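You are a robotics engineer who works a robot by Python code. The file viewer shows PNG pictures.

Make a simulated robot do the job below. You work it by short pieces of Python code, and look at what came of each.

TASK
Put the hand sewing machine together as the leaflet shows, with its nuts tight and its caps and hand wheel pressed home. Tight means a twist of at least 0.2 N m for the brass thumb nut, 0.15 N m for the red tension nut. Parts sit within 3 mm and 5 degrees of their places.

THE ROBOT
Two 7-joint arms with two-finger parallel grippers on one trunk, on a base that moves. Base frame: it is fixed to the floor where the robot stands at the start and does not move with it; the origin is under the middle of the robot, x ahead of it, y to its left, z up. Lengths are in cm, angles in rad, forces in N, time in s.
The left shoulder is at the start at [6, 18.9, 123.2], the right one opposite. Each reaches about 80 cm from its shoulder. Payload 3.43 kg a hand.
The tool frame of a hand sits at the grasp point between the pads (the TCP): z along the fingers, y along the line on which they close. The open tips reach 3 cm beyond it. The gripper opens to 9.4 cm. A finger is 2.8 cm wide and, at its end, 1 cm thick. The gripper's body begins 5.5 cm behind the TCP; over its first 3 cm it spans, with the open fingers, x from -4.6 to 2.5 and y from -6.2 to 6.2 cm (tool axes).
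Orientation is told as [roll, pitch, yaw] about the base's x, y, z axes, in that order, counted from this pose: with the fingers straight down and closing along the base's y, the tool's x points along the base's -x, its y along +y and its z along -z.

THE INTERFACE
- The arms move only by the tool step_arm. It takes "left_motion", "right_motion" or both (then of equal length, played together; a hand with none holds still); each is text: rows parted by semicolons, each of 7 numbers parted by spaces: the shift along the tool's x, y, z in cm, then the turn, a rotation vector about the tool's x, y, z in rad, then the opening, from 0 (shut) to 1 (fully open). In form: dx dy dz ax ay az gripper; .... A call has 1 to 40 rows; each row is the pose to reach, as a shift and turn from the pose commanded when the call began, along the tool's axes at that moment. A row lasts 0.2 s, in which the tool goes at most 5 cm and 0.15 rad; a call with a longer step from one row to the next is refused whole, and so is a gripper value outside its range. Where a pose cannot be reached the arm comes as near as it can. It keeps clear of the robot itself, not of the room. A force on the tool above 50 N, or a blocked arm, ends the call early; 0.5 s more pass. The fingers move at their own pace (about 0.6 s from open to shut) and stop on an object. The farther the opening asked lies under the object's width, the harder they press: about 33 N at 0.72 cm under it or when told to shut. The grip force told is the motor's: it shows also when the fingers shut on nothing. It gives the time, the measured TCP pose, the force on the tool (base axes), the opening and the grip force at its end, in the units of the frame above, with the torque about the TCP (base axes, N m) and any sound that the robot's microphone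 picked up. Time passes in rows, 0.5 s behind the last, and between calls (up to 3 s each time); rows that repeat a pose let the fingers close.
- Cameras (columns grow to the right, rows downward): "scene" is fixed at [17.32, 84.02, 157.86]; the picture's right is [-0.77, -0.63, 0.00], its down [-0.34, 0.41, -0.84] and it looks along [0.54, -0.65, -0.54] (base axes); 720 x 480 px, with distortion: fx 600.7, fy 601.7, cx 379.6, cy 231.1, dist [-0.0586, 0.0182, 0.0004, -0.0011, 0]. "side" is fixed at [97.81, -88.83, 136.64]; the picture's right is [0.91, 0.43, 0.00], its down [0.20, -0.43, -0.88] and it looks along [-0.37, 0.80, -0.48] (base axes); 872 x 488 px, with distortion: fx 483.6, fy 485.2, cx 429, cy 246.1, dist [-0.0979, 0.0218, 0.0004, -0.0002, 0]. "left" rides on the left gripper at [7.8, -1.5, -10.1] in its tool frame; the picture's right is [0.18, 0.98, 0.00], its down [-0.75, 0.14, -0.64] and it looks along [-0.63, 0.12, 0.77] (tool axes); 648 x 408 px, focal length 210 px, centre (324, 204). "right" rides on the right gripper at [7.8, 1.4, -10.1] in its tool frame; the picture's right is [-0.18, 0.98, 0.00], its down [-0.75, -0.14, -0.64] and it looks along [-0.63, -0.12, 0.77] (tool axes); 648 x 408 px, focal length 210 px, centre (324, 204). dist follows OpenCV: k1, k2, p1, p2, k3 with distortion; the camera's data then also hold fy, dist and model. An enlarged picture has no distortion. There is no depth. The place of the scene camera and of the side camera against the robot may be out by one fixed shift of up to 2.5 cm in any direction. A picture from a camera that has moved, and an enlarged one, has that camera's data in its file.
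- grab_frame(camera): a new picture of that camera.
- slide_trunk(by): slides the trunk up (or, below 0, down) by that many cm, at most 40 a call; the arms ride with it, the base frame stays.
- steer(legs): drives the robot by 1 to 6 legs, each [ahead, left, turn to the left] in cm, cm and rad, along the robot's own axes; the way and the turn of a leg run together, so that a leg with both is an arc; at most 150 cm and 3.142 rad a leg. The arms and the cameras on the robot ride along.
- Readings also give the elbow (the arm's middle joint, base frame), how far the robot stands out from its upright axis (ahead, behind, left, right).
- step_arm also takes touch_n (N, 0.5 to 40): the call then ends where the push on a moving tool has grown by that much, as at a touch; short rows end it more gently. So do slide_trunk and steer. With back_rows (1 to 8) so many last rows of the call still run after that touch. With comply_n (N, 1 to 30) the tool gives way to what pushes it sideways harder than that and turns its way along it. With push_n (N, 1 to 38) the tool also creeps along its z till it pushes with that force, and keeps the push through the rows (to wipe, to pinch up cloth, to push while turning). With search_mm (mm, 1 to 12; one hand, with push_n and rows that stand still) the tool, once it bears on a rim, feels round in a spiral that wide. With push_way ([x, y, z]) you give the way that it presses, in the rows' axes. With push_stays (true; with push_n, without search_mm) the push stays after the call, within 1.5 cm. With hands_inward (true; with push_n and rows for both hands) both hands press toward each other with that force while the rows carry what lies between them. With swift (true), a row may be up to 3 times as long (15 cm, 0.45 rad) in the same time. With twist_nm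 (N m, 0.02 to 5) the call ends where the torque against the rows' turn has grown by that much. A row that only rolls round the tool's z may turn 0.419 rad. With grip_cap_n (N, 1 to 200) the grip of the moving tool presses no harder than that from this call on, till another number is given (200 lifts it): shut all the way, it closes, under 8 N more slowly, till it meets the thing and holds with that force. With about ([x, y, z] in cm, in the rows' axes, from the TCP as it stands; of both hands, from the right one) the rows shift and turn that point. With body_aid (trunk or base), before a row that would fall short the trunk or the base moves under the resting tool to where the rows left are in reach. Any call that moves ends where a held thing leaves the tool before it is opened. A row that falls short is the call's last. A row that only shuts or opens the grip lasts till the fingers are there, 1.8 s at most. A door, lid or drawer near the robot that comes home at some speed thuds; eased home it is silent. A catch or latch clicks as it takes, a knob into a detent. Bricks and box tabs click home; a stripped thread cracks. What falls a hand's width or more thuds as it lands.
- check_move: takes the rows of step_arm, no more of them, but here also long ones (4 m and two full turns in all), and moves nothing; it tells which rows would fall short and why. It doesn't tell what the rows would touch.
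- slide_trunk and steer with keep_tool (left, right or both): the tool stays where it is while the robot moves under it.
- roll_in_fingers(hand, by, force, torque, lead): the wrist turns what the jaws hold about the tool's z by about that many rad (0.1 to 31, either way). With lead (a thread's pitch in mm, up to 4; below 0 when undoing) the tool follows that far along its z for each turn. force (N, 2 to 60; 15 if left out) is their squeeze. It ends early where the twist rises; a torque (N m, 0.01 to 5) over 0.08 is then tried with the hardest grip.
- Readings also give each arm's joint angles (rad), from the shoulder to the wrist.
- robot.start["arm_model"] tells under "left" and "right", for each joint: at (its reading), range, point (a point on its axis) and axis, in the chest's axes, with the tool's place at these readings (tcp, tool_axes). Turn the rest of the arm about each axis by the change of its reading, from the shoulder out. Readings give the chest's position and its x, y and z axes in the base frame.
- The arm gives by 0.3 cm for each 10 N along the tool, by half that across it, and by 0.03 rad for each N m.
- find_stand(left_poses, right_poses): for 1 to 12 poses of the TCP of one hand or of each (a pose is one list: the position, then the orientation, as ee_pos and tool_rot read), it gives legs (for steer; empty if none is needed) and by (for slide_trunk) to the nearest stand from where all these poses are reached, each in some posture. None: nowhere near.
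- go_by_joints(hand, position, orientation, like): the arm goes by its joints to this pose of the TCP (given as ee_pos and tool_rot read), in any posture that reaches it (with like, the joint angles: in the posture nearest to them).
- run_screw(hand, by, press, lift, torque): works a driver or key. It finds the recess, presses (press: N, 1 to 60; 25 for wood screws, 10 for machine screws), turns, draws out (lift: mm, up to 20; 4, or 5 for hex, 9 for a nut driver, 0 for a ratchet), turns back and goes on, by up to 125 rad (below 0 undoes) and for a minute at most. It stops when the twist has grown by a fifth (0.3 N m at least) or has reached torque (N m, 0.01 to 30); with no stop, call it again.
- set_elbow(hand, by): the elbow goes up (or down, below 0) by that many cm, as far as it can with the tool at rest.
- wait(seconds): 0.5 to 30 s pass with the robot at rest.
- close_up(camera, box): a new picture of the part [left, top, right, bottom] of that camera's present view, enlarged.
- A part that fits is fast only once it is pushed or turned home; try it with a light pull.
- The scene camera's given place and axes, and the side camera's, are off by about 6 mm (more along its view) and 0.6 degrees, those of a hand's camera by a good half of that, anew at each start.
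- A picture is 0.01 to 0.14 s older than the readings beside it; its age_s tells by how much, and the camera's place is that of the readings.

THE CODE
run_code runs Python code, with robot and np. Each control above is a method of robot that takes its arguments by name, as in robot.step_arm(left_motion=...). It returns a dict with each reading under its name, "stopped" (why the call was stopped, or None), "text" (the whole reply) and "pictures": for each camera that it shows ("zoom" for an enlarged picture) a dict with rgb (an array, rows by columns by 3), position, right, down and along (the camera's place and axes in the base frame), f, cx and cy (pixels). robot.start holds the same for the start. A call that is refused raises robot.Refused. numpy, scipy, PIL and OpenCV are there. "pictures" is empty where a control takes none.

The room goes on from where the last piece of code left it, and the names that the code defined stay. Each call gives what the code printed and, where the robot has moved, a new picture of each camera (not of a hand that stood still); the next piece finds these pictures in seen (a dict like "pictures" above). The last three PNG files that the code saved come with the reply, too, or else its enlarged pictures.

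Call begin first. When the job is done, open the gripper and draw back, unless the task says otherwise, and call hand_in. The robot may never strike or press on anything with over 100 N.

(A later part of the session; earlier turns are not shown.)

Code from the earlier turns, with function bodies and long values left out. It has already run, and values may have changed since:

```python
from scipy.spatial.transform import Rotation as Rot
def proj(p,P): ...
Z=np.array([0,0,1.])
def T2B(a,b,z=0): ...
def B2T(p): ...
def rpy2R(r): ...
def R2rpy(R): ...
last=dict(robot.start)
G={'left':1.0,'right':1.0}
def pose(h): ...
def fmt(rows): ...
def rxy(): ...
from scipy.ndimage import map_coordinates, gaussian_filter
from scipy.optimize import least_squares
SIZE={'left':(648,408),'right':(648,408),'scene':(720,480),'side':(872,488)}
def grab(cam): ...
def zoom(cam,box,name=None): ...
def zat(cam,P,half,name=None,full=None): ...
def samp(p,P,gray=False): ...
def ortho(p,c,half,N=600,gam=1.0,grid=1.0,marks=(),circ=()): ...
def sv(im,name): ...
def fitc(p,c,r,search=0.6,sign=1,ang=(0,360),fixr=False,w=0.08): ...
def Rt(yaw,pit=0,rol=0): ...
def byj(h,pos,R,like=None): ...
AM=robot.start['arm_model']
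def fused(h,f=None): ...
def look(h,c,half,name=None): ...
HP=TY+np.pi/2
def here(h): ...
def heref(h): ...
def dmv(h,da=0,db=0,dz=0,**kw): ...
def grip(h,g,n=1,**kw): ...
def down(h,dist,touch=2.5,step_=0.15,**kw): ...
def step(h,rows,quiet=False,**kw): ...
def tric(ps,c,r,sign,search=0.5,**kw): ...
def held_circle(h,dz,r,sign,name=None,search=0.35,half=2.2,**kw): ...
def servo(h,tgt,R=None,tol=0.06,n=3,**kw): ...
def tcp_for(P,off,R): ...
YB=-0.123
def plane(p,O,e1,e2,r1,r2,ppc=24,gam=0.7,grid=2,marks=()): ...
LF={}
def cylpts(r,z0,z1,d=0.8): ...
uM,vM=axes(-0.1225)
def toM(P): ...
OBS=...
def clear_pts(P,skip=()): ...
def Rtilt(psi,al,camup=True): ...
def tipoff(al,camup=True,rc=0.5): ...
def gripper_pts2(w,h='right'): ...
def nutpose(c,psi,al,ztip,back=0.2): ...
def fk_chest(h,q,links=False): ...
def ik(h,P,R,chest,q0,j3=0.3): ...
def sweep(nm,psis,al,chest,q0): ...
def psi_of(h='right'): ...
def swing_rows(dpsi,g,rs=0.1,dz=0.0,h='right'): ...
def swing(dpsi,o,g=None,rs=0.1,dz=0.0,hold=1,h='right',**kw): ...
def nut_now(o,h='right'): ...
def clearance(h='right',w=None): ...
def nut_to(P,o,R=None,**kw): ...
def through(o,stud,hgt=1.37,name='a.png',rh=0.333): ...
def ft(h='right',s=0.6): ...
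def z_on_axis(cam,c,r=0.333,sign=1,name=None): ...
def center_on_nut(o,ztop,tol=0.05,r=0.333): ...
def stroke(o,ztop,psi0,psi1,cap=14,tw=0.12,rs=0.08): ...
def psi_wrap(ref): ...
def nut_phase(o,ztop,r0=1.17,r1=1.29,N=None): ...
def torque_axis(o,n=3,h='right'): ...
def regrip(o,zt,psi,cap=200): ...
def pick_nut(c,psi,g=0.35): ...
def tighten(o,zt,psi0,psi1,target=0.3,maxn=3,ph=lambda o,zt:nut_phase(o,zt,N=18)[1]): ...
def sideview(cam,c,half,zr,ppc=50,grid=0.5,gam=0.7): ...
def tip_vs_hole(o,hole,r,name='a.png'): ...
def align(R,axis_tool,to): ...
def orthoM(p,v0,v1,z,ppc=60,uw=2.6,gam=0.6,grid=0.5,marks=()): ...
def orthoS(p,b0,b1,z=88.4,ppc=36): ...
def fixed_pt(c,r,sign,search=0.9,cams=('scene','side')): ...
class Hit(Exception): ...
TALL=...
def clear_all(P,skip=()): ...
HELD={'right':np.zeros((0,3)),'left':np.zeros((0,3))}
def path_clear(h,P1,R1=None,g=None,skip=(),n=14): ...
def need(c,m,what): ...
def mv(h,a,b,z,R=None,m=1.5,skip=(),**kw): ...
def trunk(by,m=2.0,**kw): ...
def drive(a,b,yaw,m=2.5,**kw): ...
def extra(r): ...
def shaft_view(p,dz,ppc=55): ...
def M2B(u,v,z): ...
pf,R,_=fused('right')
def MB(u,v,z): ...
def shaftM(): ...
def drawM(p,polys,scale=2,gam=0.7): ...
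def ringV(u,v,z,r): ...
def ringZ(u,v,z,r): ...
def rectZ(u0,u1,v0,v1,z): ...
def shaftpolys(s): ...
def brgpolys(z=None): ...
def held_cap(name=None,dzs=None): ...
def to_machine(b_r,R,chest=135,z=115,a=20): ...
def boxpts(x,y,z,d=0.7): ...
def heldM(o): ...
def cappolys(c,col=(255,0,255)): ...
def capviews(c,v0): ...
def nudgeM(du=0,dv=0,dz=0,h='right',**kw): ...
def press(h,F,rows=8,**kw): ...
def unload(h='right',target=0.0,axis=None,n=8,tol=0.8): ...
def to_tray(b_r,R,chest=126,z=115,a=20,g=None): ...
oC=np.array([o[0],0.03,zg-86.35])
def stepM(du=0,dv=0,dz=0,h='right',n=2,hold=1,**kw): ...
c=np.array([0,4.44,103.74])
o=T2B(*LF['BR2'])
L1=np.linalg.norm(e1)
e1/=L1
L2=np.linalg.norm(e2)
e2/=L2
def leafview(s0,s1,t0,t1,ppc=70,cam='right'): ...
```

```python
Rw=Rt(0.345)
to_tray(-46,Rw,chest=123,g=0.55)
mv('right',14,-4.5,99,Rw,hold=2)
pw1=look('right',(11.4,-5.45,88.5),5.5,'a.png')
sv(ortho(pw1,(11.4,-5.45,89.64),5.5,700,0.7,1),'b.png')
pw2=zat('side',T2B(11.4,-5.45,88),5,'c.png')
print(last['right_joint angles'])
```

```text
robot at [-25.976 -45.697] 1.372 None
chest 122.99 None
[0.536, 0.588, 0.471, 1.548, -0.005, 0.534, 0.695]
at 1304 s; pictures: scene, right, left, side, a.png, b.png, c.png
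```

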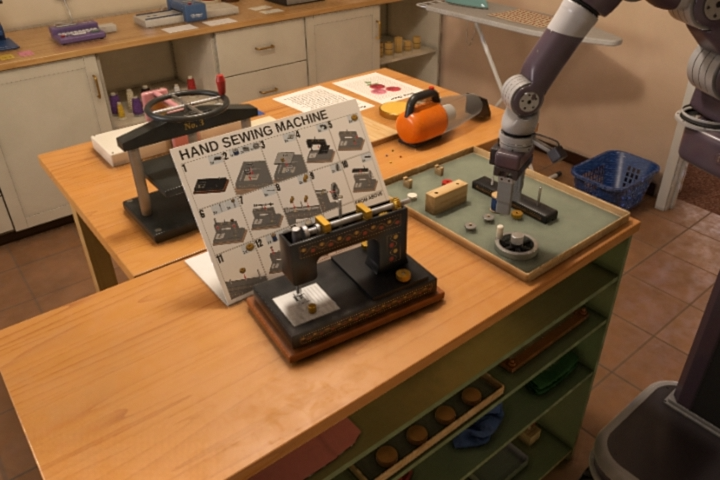

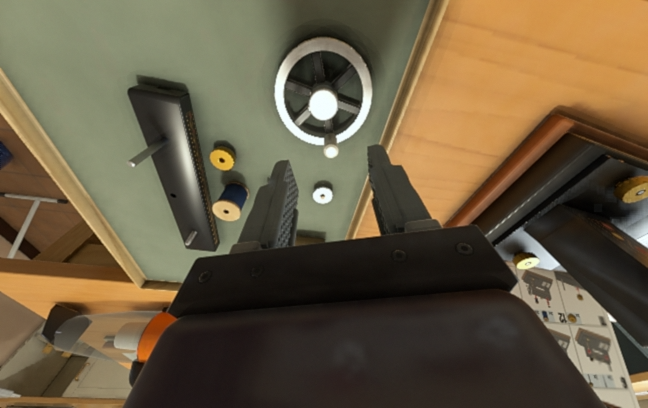

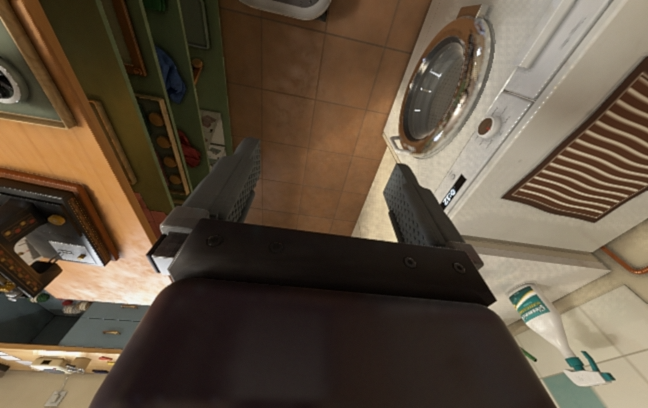

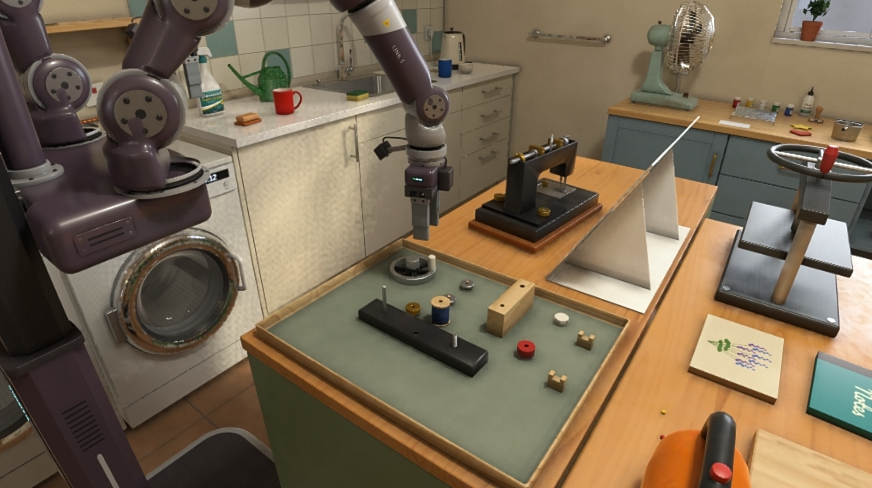

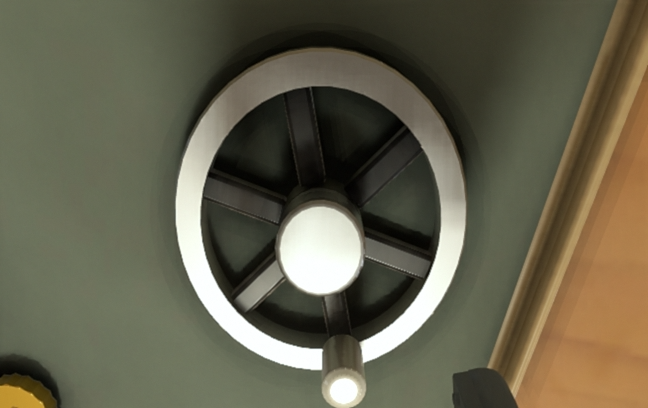

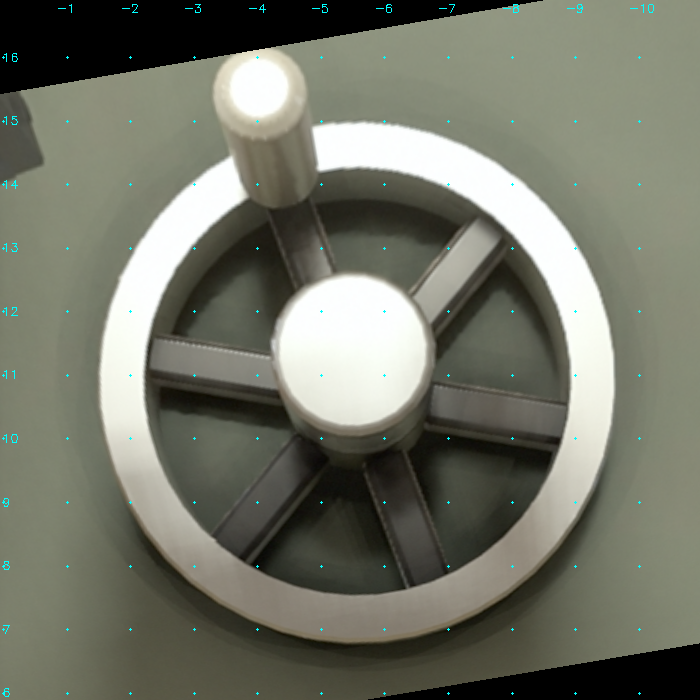

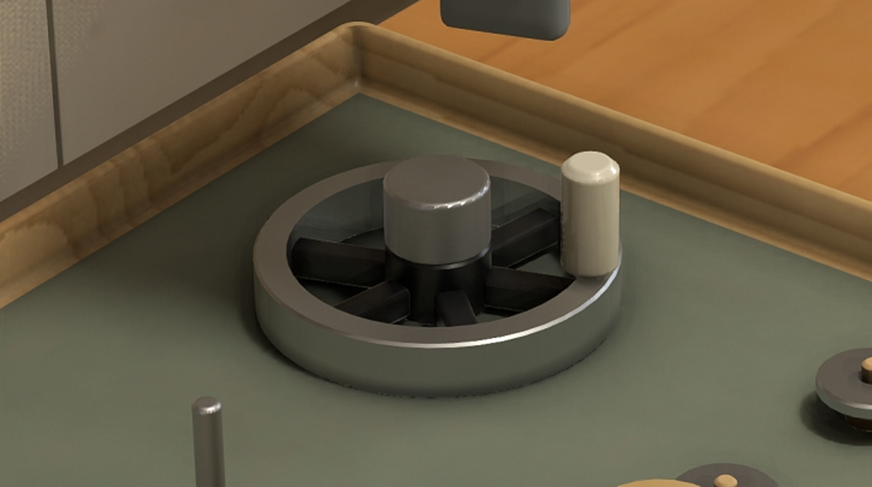

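```python
pw3=zat('scene',T2B(11.4,-5.45,88),5)
hub=tric([pw1,pw2,pw3],(11.39,-5.5,89.64),1.15,0,search=0.3)
for z in (87.6,87.75,87.9): print(z,fitc(pw1,(11.39,-5.5,z),4.4,0.3,-1),fitc(pw2,(11.39,-5.5,z),3.65,0.3,0))
hd=tric([pw1,pw2,pw3],(15.04,-4.14,90.64),0.45,0,search=0.3)
print(np.arctan2(hd[1]-hub[1],hd[0]-hub[0]),np.hypot(hd[1]-hub[1],hd[0]-hub[0]))
print(AM['right']['range'])
RH=Rtilt(YB+np.pi/2,np.pi/2)
Pw=MB(0,-8.5,103.7)
for br in (-70,-62,-54,-46):
  for cz in (105,112,120):
    q,e=ik('right',Pw,RH,(-26,br,cz,HP),last['right_joint angles'])
    _,_,L=fk_chest('right',q,True); C=T2B(-26,br,cz); Rc_=Rot.from_rotvec(Z*HP).as_matrix(); Lw=np.array([B2T(C+Rc_@l) for l in L])
    print(br,cz,q,round(e,2),'elbow',Lw[3].round(0),'wrist',Lw[5].round(0))
```

```text
[11.384 -5.477 89.636] res [0.016 0.066 0.059] r [np.float64(1.166), np.float64(1.22), np.float64(1.207)] score [np.float64(0.9), np.float64(0.35), np.float64(0.39)]
87.6 [11.382 -5.5    4.514  0.014  0.479] [11.152 -5.213  3.723  0.009  0.533]
87.75 [11.392 -5.504  4.447  0.005  0.621] [11.31  -5.41   3.712  0.01   0.542]
87.9 [11.355 -5.509  4.416  0.005  0.801] [11.47  -5.606  3.699  0.011  0.56 ]
[14.96  -4.139 90.773] res [0.011 0.03  0.034] r [np.float64(0.433), np.float64(0.509), np.float64(0.53)] score [np.float64(0.63), np.float64(0.52), np.float64(0.45)]
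0.3579147733504254 3.818393420323743
[[-2.25147, 2.25147], [-0.31416, 2.70526], [-0.45379, 1.65806], [0.03491, 2.56563], [-2.86234, 2.86234], [-2.00713, 0.95993], [-3.00197, 3.00197]]
-70 105 [ 0.351  1.589 -0.215  0.342  2.213  0.235  0.915] 3.94 elbow [  4. -34. 104.] wrist [ 13.  -8. 104.]
-70 112 [ 0.35   1.692 -0.215  0.342  2.447  0.289  0.669] 4.33 elbow [  4. -34. 108.] wrist [ 13.  -9. 105.]
-70 120 [ 0.347  1.805 -0.215  0.342  2.616  0.35   0.489] 5.43 elbow [  3. -35. 112.] wrist [ 12. -10. 106.]
-62 105 [0.414 1.088 0.3   0.612 2.518 0.513 0.56 ] 0.0 elbow [  5. -28. 112.] wrist [ 15.  -4. 104.]
-62 112 [0.414 1.25  0.3   0.528 2.589 0.578 0.477] 0.0 elbow [  5. -28. 114.] wrist [ 15.  -4. 104.]
-62 120 [0.414 1.631 0.222 0.127 2.495 0.496 0.586] 0.0 elbow [  5. -28. 111.] wrist [ 15.  -4. 104.]
-54 105 [0.479 0.807 0.3   1.229 2.648 0.828 0.349] 0.0 elbow [  5. -24. 120.] wrist [ 15.  -4. 104.]
-54 112 [0.479 0.967 0.3   1.186 2.692 0.933 0.28 ] 0.0 elbow [  6. -22. 122.] wrist [ 15.  -4. 104.]
-54 120 [0.479 1.097 0.52  0.866 2.702 0.96  0.264] 0.0 elbow [  7. -22. 123.] wrist [ 15.  -4. 104.]
-46 105 [0.567 0.411 0.765 1.278 2.59  0.96  0.34 ] 0.0 elbow [  5. -21. 122.] wrist [ 15.  -4. 104.]
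-46 112 [0.567 0.427 1.177 0.85  2.59  0.96  0.34 ] 0.0 elbow [  5. -21. 122.] wrist [ 15.  -4. 104.]
-46 120 [0.567 0.653 1.378 0.423 2.59  0.96  0.34 ] 0.0 elbow [  5. -21. 122.] wrist [ 15.  -4. 104.]
at 1304 s; pictures: 2367_zoom.png
```

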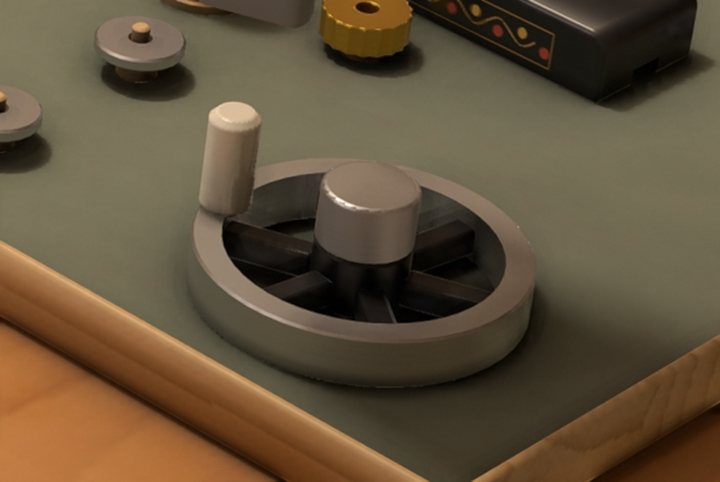

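```python
for ar in (-26,):
 for br in (-58,-52,-46,-40,-34):
  for cz in (108,115,122):
    q,e=ik('right',Pw,RH,(ar,br,cz,HP),[0.5,0.6,0.3,1.5,0,-1.0,-2.5])
    q2,e2=ik('right',Pw,RH,(ar,br,cz,HP),[0.5,0.6,0.3,1.5,0,-1.0,2.5])
    if e2<e: q,e=q2,e2
    _,_,L=fk_chest('right',q,True); C=T2B(ar,br,cz); Rc_=Rot.from_rotvec(Z*HP).as_matrix(); Lw=np.array([B2T(C+Rc_@l) for l in L])
    print(br,cz,q,round(e,2),'elbow',Lw[3].round(0),'wrist',Lw[5].round(0))
```

```text
-58 108 [ 0.444  0.984  0.3    0.963 -0.489 -0.737 -2.766] 0.0 elbow [  5. -25. 118.] wrist [ 15.  -4. 104.]
-58 115 [ 0.444  1.153  0.3    0.877 -0.45  -0.811 -2.82 ] 0.0 elbow [  6. -24. 120.] wrist [ 15.  -4. 104.]
-58 122 [ 0.444  1.365  0.3    0.686 -0.442 -0.83  -2.832] 0.0 elbow [  6. -24. 120.] wrist [ 15.  -4. 104.]
-52 108 [ 0.498  0.826  0.3    1.328 -0.472 -0.939 -2.849] 0.0 elbow [  6. -22. 122.] wrist [ 15.  -4. 104.]
-52 115 [ 0.498  1.001  0.3    1.259 -0.441 -1.034 -2.905] 0.0 elbow [  7. -20. 124.] wrist [ 15.  -4. 104.]
-52 122 [ 0.498  1.198  0.3    1.123 -0.427 -1.089 -2.934] 0.0 elbow [  8. -19. 125.] wrist [ 15.  -4. 104.]
-46 108 [ 0.566  0.713  0.3    1.607 -0.502 -1.103 -2.899] 0.0 elbow [  7. -18. 125.] wrist [ 15.  -4. 104.]
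-46 115 [ 0.566  0.901  0.3    1.543 -0.476 -1.213 -2.963] 0.0 elbow [  8. -16. 127.] wrist [ 15.  -4. 104.]
-46 122 [ 0.566  1.104  0.3    1.419 -0.464 -1.284 -3.001] 0.0 elbow [  9. -14. 128.] wrist [ 15.  -4. 104.]
-40 108 [ 0.653  0.626  0.3    1.839 -0.563 -1.247 -2.944] 0.0 elbow [  7. -15. 128.] wrist [ 15.  -4. 104.]
-40 115 [ 0.653  0.728  0.501  1.642 -0.547 -1.338 -3.002] 0.0 elbow [  9. -13. 129.] wrist [ 15.  -4. 104.]
-40 122 [ 0.653  0.771  0.864  1.236 -0.547 -1.338 -3.002] 0.0 elbow [  9. -13. 129.] wrist [ 15.  -4. 104.]
-34 108 [ 0.765  0.561  0.3    2.035 -0.657 -1.374 -2.992] 0.0 elbow [  9. -12. 129.] wrist [ 15.  -4. 104.]
-34 115 [ 0.765  0.449  0.906  1.557 -0.655 -1.387 -3.002] 0.0 elbow [  9. -11. 129.] wrist [ 15.  -4. 104.]
-34 122 [ 0.765  0.54   1.214  1.158 -0.655 -1.387 -3.002] 0.0 elbow [  9. -11. 129.] wrist [ 15.  -4. 104.]
at 1304 s; pictures: none, as the robot has not moved
```

```python
del TALL['wheel']
Rw=Rt(0.358-0.52)
tg=tcp_for((11.385,-5.49,87.8),(0,0.05,3.0),Rw)
mv('right',tg[0],tg[1],95,Rw,g=3.3/9.4,hold=2)
p=look('right',(11.4,-5.45,89.6),3); f=fitc(p,(11.385,-5.49,89.636),1.17,0.3,0); print(f)
tg=tcp_for(((f[0]+11.385)/2,(f[1]-5.49)/2,87.8),(0,0.05,3.0),Rw)
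servo('right',(tg[0],tg[1],93.2),Rw)
F0=ft()[0]
r=down('right',heref('right')[2]-tg[2],touch=3,step_=0.2)
assert not r['stopped']
zat('side',T2B(11.4,-5.45,89),5,'a.png')
grip('right',0,n=2,grip_cap_n=10)
grip('right',0,n=2,grip_cap_n=200)
zg=heref('right')[2]; print(zg,heref('right'),last['right_joint angles'])
dmv('right',dz=1.5,step_=0.4,hold=1)
dmv('right',dz=8,step_=1.5,hold=2)
print(ft(s=1.0))
t=here('right'); p=look('right',(t[0],t[1],t[2]-3),5,'b.png')
zat('side',pose('right')[0]-3*Z,5,'c.png')
```

```text
[11.48  -5.397  1.164  0.004  0.953]
servo [11.418 -5.484 93.201] err [-0.007  0.009  0.001]
at [11.505 -5.462 90.78 ] F [0.5, 0.0, 0.3] free
right pos [60.96, -18.06, 90.84] rpy [0.005, 0.001, -0.363] F [-1.1, -0.8, 0.2] M [-0.09, 0.02, 0.01] w 2.55 gf 10.0 stop: None
right pos [60.95, -18.04, 90.84] rpy [0.004, -0.002, -0.362] F [0.0, 0.9, 0.5] M [-0.04, 0.13, 0.03] w 2.53 gf 31.6 stop: None
90.85846623728855 [11.403 -5.575 90.858] [0.494, 0.728, 0.565, 1.517, 0.0, 0.326, 1.237]
(array([ 0.058,  0.216, -2.7  ]), array([-0.02 , -0.004, -0.04 ]))
at 1316 s; pictures: scene, right, side, a.png, b.png, c.png
```

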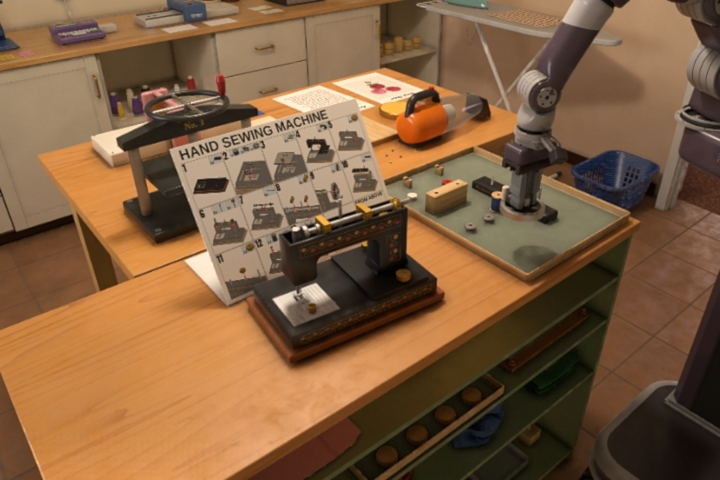

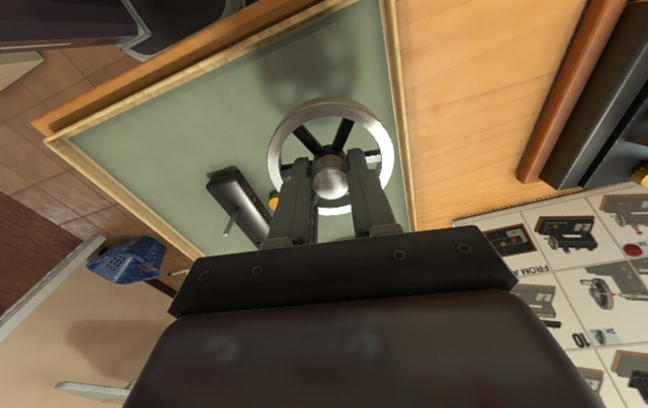

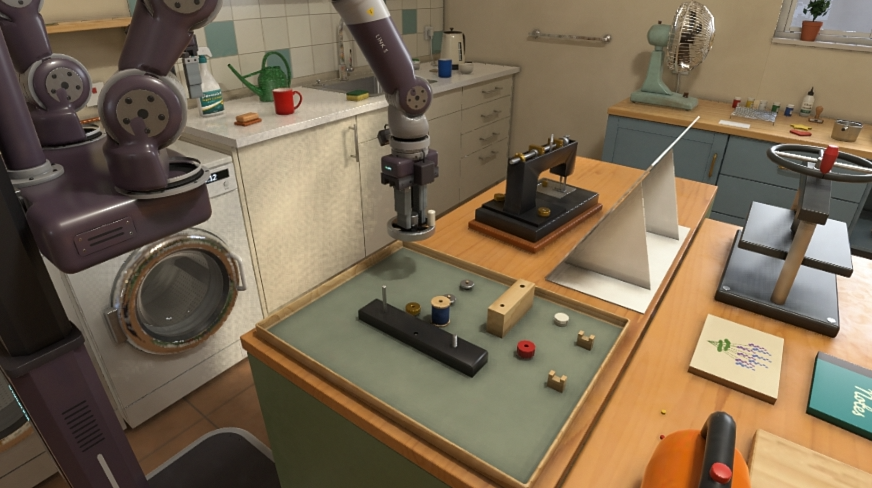

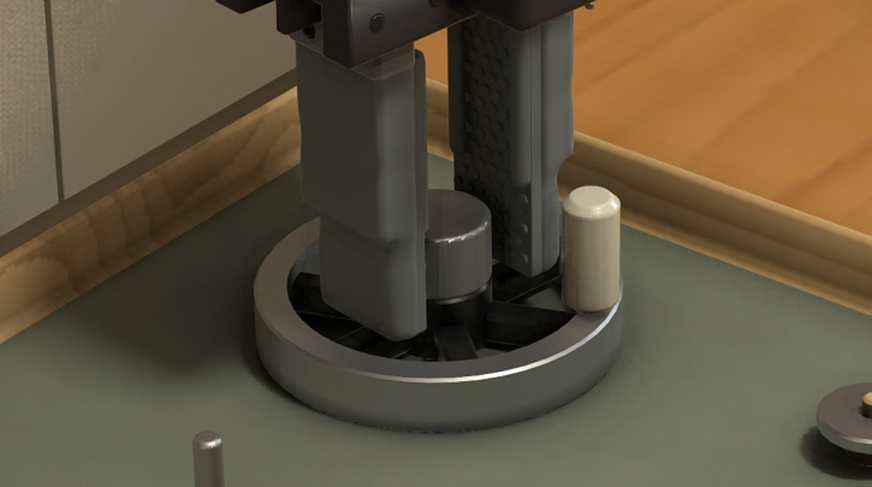

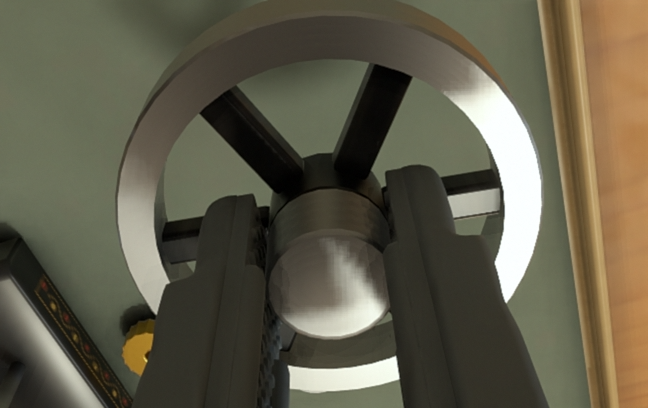

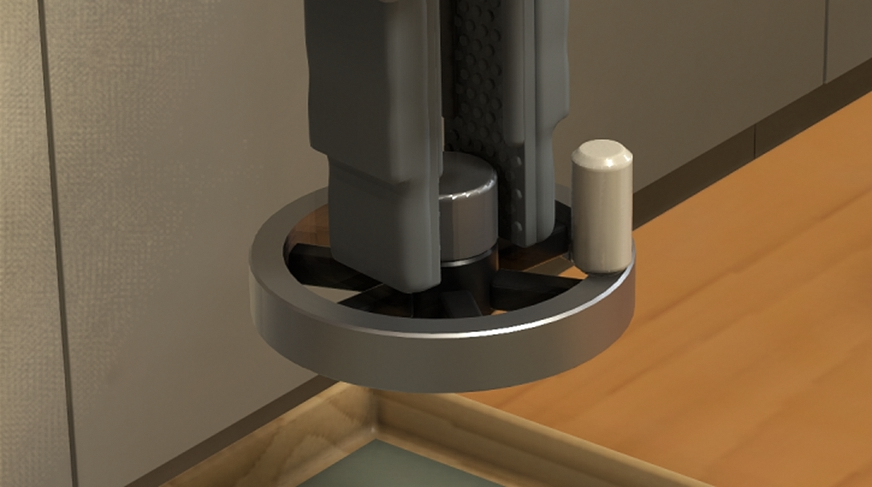

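```python
o1=held_circle('right',zg-89.636,1.17,0,search=0.25)
o2=held_circle('right',zg-87.85,3.7,0,search=0.25,half=4.8,name='a.png')
o3=held_circle('right',zg-87.85,4.43,0,search=0.25,half=4.8)
HELD['right']=np.vstack([cylpts(4.5,3.0,4.55,0.75),cylpts(1.2,3.0,4.55,0.75)])
RH2=RH@Rot.from_rotvec([0,0,0.52]).as_matrix()
t=here('right'); mv('right',t[0],t[1],110,hold=0)
drive(-26,-68,HP)
Pp=T2B(16.5,-1,114)
x,y,hd_=rxy(); ch=(*B2T([x,y,0])[:2],last['chest position'][2],hd_)
q,e=ik('right',Pp,RH2,ch,[0.5,0.9,0.3,1.4,-0.45,-1.1,-2.3]); print(q,e,last['right_joint angles'])
q0=np.array(last['right_joint angles']); C=T2B(*ch[:3]); Rc_=Rot.from_rotvec(Z*ch[3]).as_matrix()
for s in np.linspace(0,1,8):
    p_,R_=fk_chest('right',q0+(q-q0)*s); P=C+Rc_@p_; Rr=Rc_@R_; B,Fg=gripper_pts2(2.6); A=np.vstack([B,Fg,HELD['right']])
    print(B2T(P).round(1),clear_all(A@Rr.T+P))
```

```text
held offset [0.066 0.069 1.223] r,rms,score [1.192 0.008 0.645]
held offset [0.099 0.052 3.009] r,rms,score [3.68  0.006 0.601]
held offset [0.09  0.052 3.009] r,rms,score [4.421 0.005 0.628]
robot at [-26.032 -68.08 ] 1.371 None
[ 0.478  0.91   0.3    1.37  -0.413 -1.048 -2.406] 7.105427357601002e-15 [0.494, 0.305, 0.393, 1.693, 0.002, 0.747, 1.237]
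[ 11.2 -28.1 110.1] (np.float64(13.033675515474396), 'pin')
[ 14.5 -22.9 108.7] (np.float64(10.974311103064773), 'pin')
[ 17.2 -17.7 108.1] (np.float64(8.645136730373531), 'pin')
[ 18.9 -12.8 108.4] (np.float64(10.860500592338525), 'pin')
[ 19.7  -8.5 109.3] (np.float64(13.627025649724978), 'spool')
[ 19.4  -4.9 110.7] (np.float64(16.969804641984922), 'pin')
[ 18.3  -2.4 112.3] (np.float64(17.073119236483894), 'pin')
[ 16.5  -1.  114. ] (np.float64(15.72982068381553), 'pin')
at 1319 s; pictures: scene, right, left, side, a.png
```

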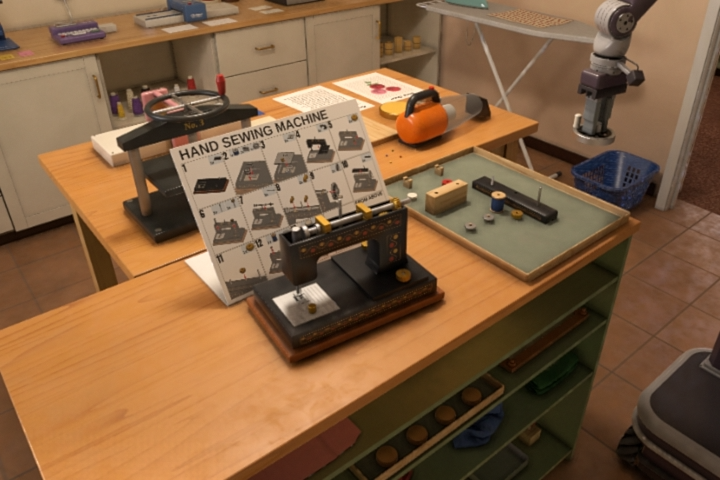

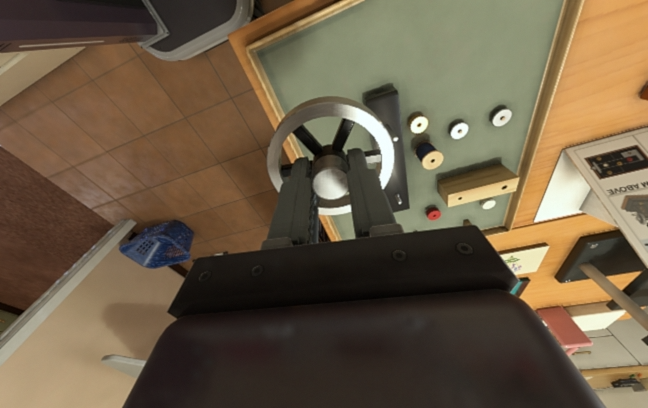

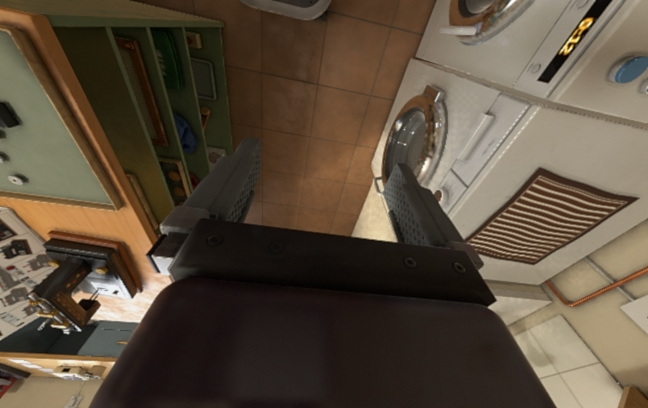

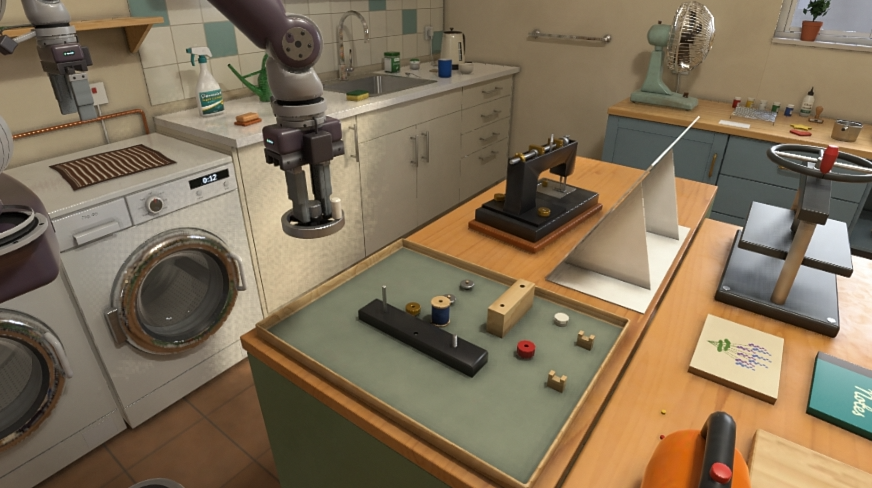

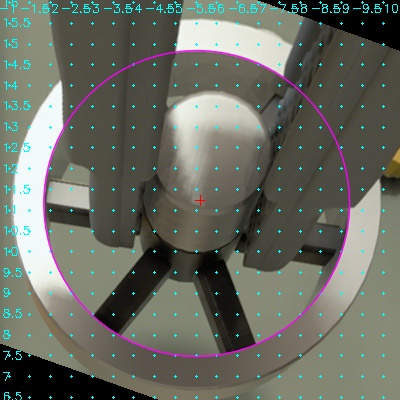

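```python
dmv('right',dz=3)
byj('right',T2B(16.5,-1,116),RH2,[float(v) for v in q])
oW=np.array([0.09,0.05,4.5])
pf,R,_=fused('right'); print(B2T(pf), R.T@vM)
p=zat('scene',pf+R@oW,6,'a.png')
p=zat('side',pf+R@oW,6,'b.png')
```

```text
Traceback (most recent call last):
  File "code142", line 2, in <module>
    byj('right',T2B(16.5,-1,116),RH2,[float(v) for v in q])
    ~~~^^^^^^^^^^^^^^^^^^^^^^^^^^^^^^^^^^^^^^^^^^^^^^^^^^^^
  File "code15", line 7, in byj
    r=upd(robot.go_by_joints(hand=h,position=[float(x) for x in pos],orientation=[float(x) for x in R2rpy(R)],**({'like':like} if like else {}))); info(h); extra(r); print(last[h+'_joint angles']); return r
          ~~~~~~~~~~~~~~~~~~^^^^^^^^^^^^^^^^^^^^^^^^^^^^^^^^^^^^^^^^^^^^^^^^^^^^^^^^^^^^^^^^^^^^^^^^^^^^^^^^^^^^^^^^^^^^^^^^^^^^^^^^^^^^^^^^^^^^
Refused: it found no way there; nothing moved
at 1320 s; pictures: scene, right, side
```

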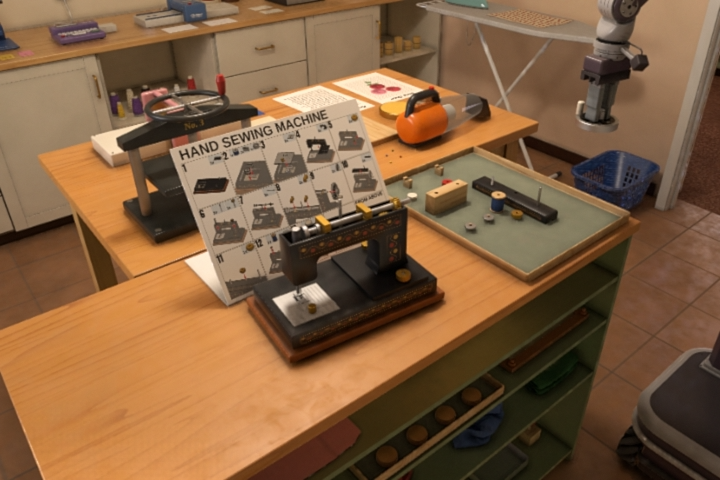

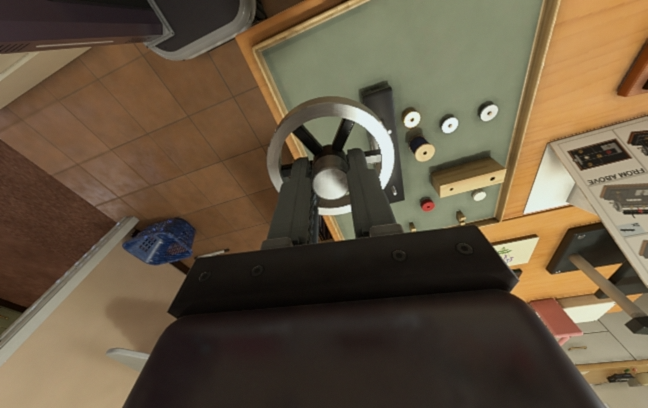

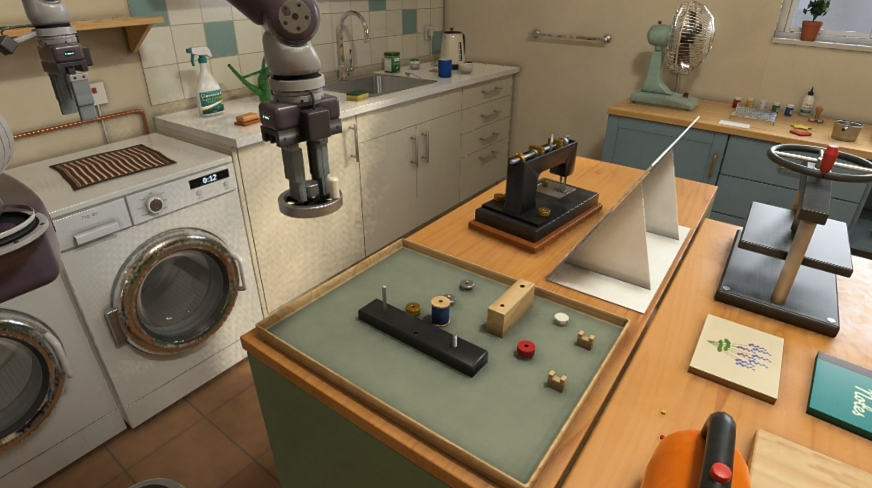

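```python
print(R2rpy(RH2), np.abs(rpy2R(R2rpy(RH2))-RH2).max())
def chestpose():
    return np.array(last['chest position']),np.array(last['chest axes']).T
def joint_rows(h,qs,g=None):
    "rows along a joint path (relative to FK of the present joints)"
    q0=np.array(last[h+'_joint angles']); p0,R0=fk_chest(h,q0); rows=[]
    for q_ in qs:
        p_,R_=fk_chest(h,q_); rows.append(list(R0.T@(p_-p0))+list(Rot.from_matrix(R0.T@R_).as_rotvec())+[G[h] if g is None else g])
    return rows
q0=np.array(last['right_joint angles']); print(q0)
qa=q0.copy(); qa[6]=-1.3
rows=joint_rows('right',[q0+(qa-q0)*s for s in np.linspace(0,1,21)[1:]])
print(robot.check_move(right_motion=fmt(rows))['text'])
```

```text
[-1.571  1.051  2.82 ] 4.440892098500626e-16
[0.49  0.264 0.354 1.686 0.    0.833 1.243]
every row is in reach
at 1320 s; pictures: scene, side
```

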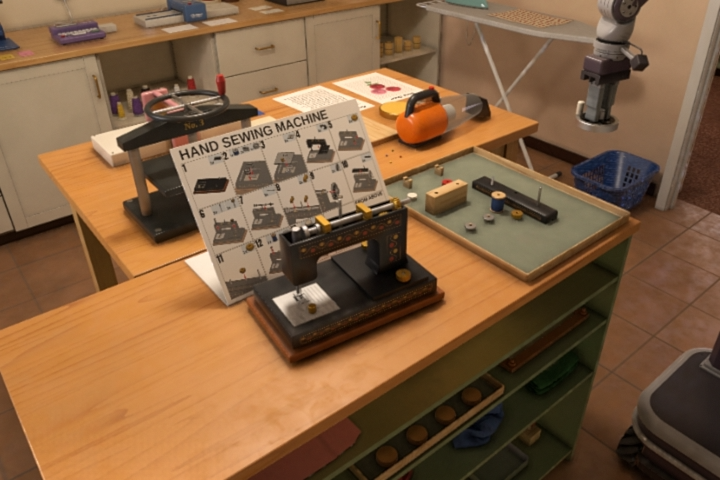

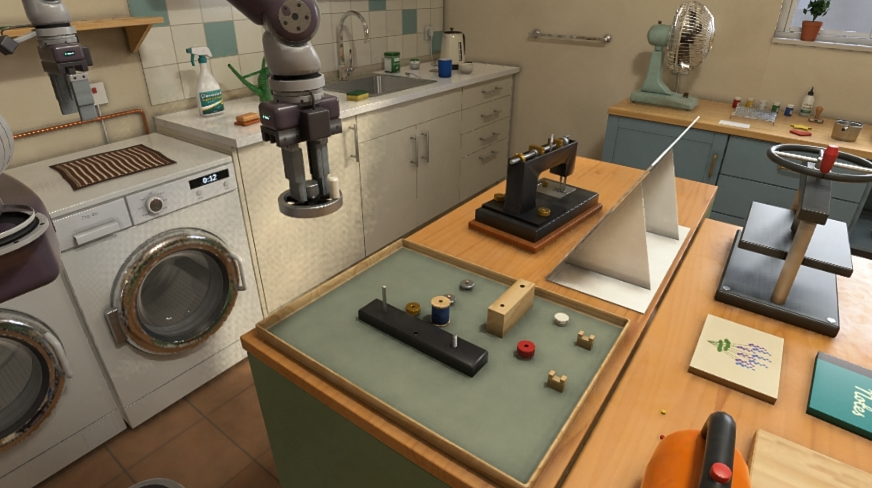

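```python
for tgt in (-0.6,-2.4):
    q0=np.array(last['right_joint angles']); qa=q0.copy(); qa[6]=tgt
    rows=joint_rows('right',[q0+(qa-q0)*s for s in np.linspace(0,1,15)[1:]])
    step('right',rows,quiet=True); print(last['right_joint angles'],here('right'))
q0=np.array(last['right_joint angles'])
qb=np.array([q0[0],0.85,0.3,1.37,0,-1.0,-2.4])
rows=joint_rows('right',[q0+(qb-q0)*s for s in np.linspace(0,1,25)[1:]])
print(robot.check_move(right_motion=fmt(rows))['text'])
C,Rc_=chestpose()
for s in np.linspace(0,1,6):
    p_,R_=fk_chest('right',q0+(qb-q0)*s); P=C+Rc_@p_; Rr=Rc_@R_; B,Fg=gripper_pts2(2.6); A=np.vstack([B,Fg,HELD['right']])
    print(B2T(P).round(1),clear_all(A@Rr.T+P))
```

```text
[0.496, 0.257, 0.365, 1.686, 0.003, 0.826, -0.609] [ 11.129 -28.002 113.09 ]
[0.494, 0.26, 0.368, 1.677, 0.0, 0.836, -2.396] [ 11.168 -27.995 113.04 ]
every row is in reach
[ 11.3 -28.1 113. ] (np.float64(15.747994817929095), 'pin')
[ 15.4 -20.4 111.2] (np.float64(12.47814347884393), 'pin')
[ 19.1 -13.6 111.2] (np.float64(12.727659456303595), 'pin')
[ 22.   -8.2 112.6] (np.float64(16.737214339471205), 'spool')
[ 23.9  -4.7 115. ] (np.float64(19.359401719610364), 'block')
[ 24.7  -3.2 117.8] (np.float64(18.340336565280968), 'pin')
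at 1327 s; pictures: scene, right, side
```

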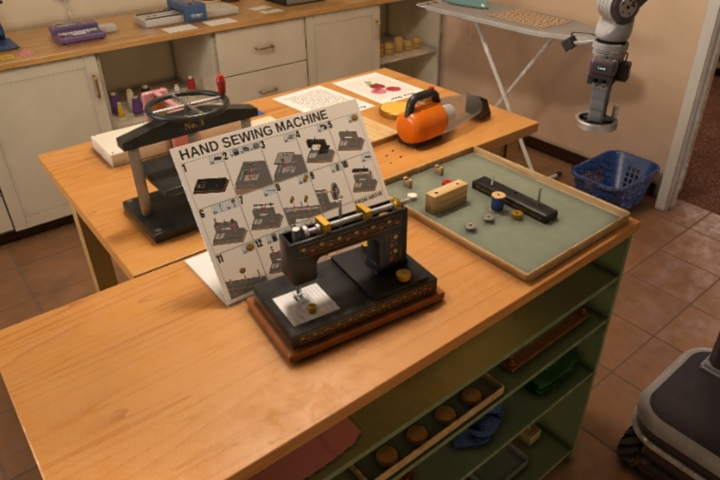

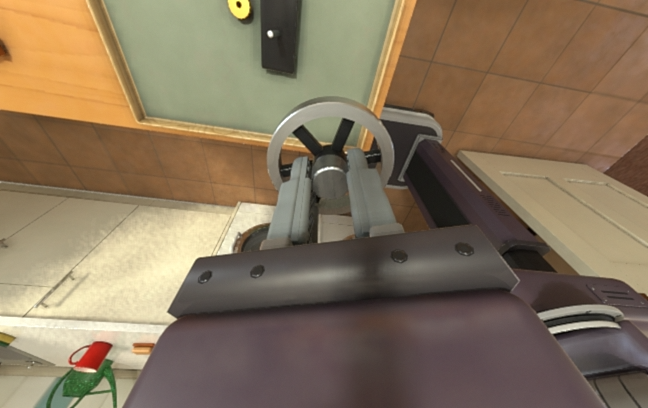

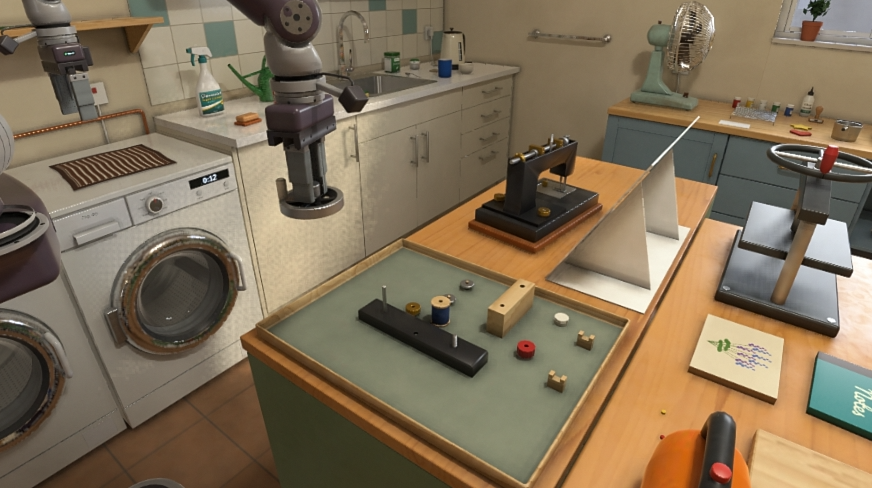

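```python
r=step('right',rows); print(last['right_joint angles'],here('right'))
mv('right',16.5,-1,114,RH2,hold=2,rstep=0.08)
print(last['right_joint angles'],here('right'),ft(s=1))
oW=np.array([0.09,0.05,4.5])
pf,R,_=fused('right'); print(B2T(pf), R.T@vM)
p=zat('scene',pf+R@oW,5,'a.png')
p=zat('side',pf+R@oW,6,'b.png')
```

```text
right pos [74.45, -18.06, 118.09] rpy [-1.642, 0.827, 2.395] F [-0.2, -0.2, -2.6] M [-0.05, 0.08, 0.04] w 2.53 gf 31.6 stop: None
[0.494, 0.737, 0.538, 1.19, 0.002, -0.942, -2.402] [ 24.701  -2.986 118.09 ]
[0.478, 0.791, 0.571, 1.18, -0.419, -1.018, -2.391] [ 16.459  -1.118 113.82 ] (array([ 0.097,  0.53 , -2.3  ]), array([-0.069,  0.037, -0.01 ]))
[ 16.487  -1.103 113.744] [-0.007 -0.002  1.   ]
at 1336 s; pictures: scene, right, side, a.png, b.png
```

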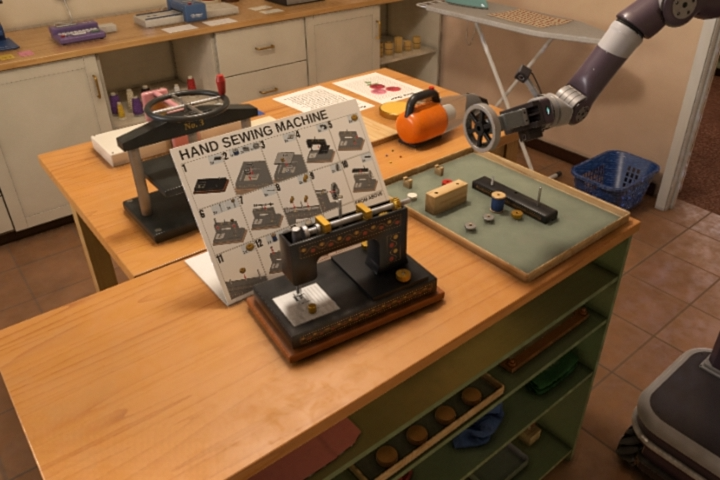

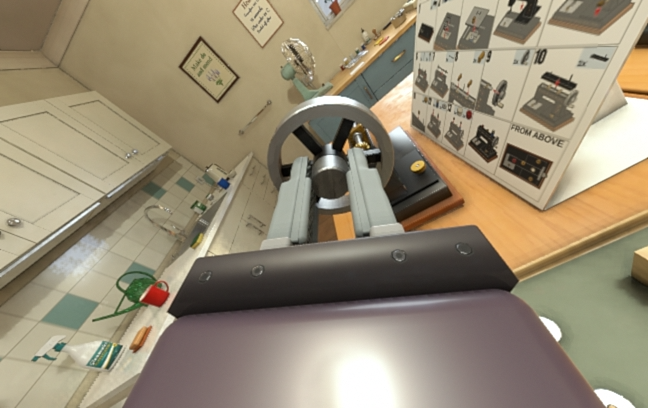

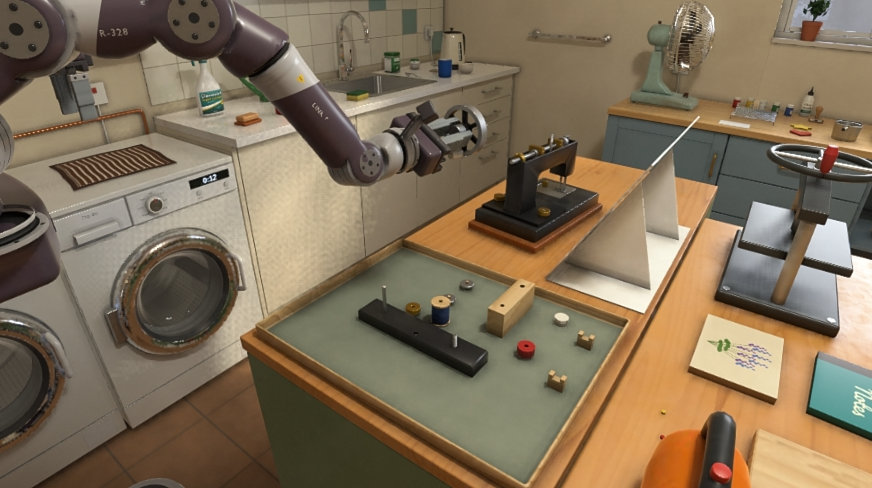

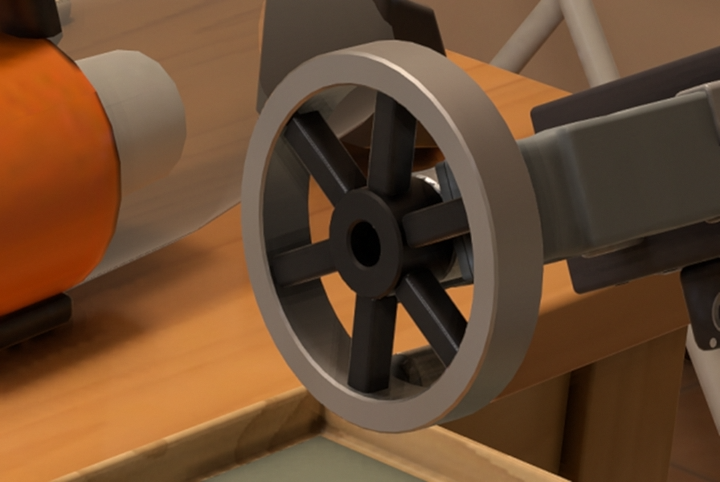

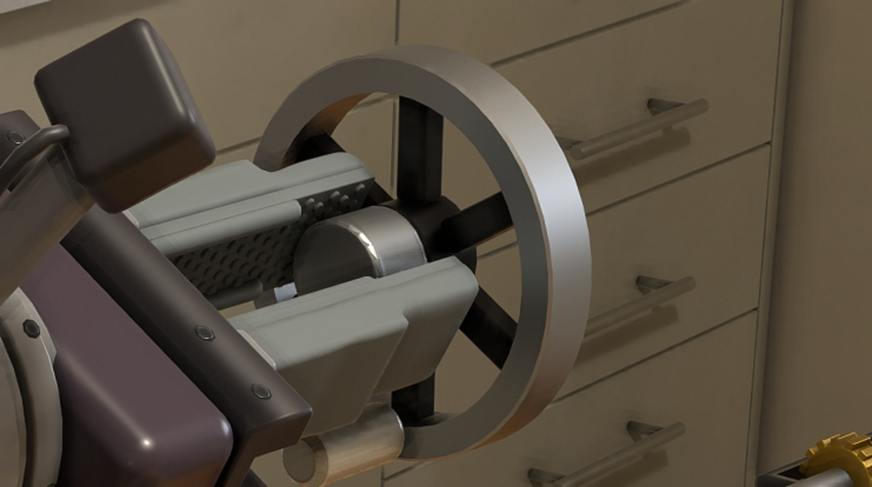

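```python
trunk(-7)
print(here('right'))
drive(-26,-60,HP)
print(here('right'),last['right_joint angles'])
def tcpM(P,off,R): return B2T(MB(*P)-R@np.array(off))
tg=tcpM((0,-11,103.7),oW,RH2); mv('right',*tg,RH2,hold=1)
drive(-26,-54,HP,keep_tool='right')
tg=tcpM((0,-7.3,103.7),oW,RH2); mv('right',*tg,RH2,hold=2,m=1.0,step_=1.0,touch_n=3)
print(heldM(oW),last['right_joint angles'],pose('right')[1].T@vM)
def fitV(p,c,r,search=0.3,sign=0,ang=(0,360),w=0.08,n=None):
    "circle across the machine's axis, c=(u,v,z)"
    th=np.radians(np.linspace(ang[0],ang[1],72,endpoint=False)); U=np.cos(th)[:,None]*uM+np.sin(th)[:,None]*Z; C=MB(*c)
    g=np.arange(-search,search+1e-6,0.02); O=(g[:,None,None]*uM+g[None,:,None]*Z+C)[:,:,None,:]
    D=np.log(samp(p,O+U[::2]*(r+0.05),True)+20)-np.log(samp(p,O+U[::2]*(r-0.05),True)+20)
    D=np.nan_to_num(np.abs(D) if sign==0 else D*sign); sc=np.tanh(D*3).mean(-1); i,j=np.unravel_index(sc.argmax(),sc.shape); C=O[i,j,0]; score=sc.max()
    for it in range(3):
        rr=np.linspace(r-w,r+w,41); I=np.nan_to_num(samp(p,C+U[:,None,:]*rr[None,:,None],True))
        D=gaussian_filter(I,(0.5,2),order=(0,1),mode='nearest'); D=np.abs(D) if sign==0 else D*sign
        k=D.argmax(1); e=rr[k]; wt=np.clip(D.max(1),0,None); ok=(k>0)&(k<40)&(wt>0.25*np.median(wt))
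        if ok.sum()<8: return np.r_[toM(C),r,9,0]
        f=lambda x:(e-x[2]-x[0]*np.cos(th)-x[1]*np.sin(th))[ok]
        s=least_squares(f,[0,0,r],loss='cauchy',f_scale=0.01); C=C+s.x[0]*uM+s.x[1]*Z; r=s.x[2]
    return np.r_[toM(C),r,np.median(np.abs(f(s.x))),score]
def wheelpolys(w): 
    C=(255,0,255); return [(ringV(w[0],w[1],w[2],0.53),C),(ringV(w[0],w[1],w[2],4.42),C),(ringV(w[0],w[1]-1.5,w[2],4.42),C),(ringV(w[0],w[1]-1.5,w[2],3.68),C)]
SE=np.array([0,-5.05,103.7])
def wheelviews(half=3.5):
    w=heldM(oW); G_=(0,255,0); sp=[(ringV(*SE,0.5),G_),(ringV(SE[0],-3.3,SE[2],0.5),G_)]
    ps=[zat('scene',MB(0,-5.8,103.7),half),zat('side',MB(0,-5.8,103.7),half),look('right',M2B(0,-5.8,103.7),half)]
    for p,n,k in zip(ps,('a.png','b.png','c.png'),(1.5,1.3,1.6)): sv(drawM(p,wheelpolys(w)+sp,k),n)
    return ps
ps=wheelviews()
```

```text
chest 116.11 None
[ 16.48   -0.971 106.87 ]
robot at [-26.165 -59.68 ] 1.371 None
[ 16.444   7.05  106.63 ] [0.478, 0.813, 0.525, 1.215, -0.415, -1.028, -2.396]
robot at [-25.87  -53.857] 1.37 None
[ -0.09   -7.497 103.739] [0.496, 0.894, 0.541, 1.154, -0.429, -1.061, -2.402] [-0.005 -0.002  1.   ]
at 1343 s; pictures: scene, right, left, side, a.png, b.png, c.png
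```

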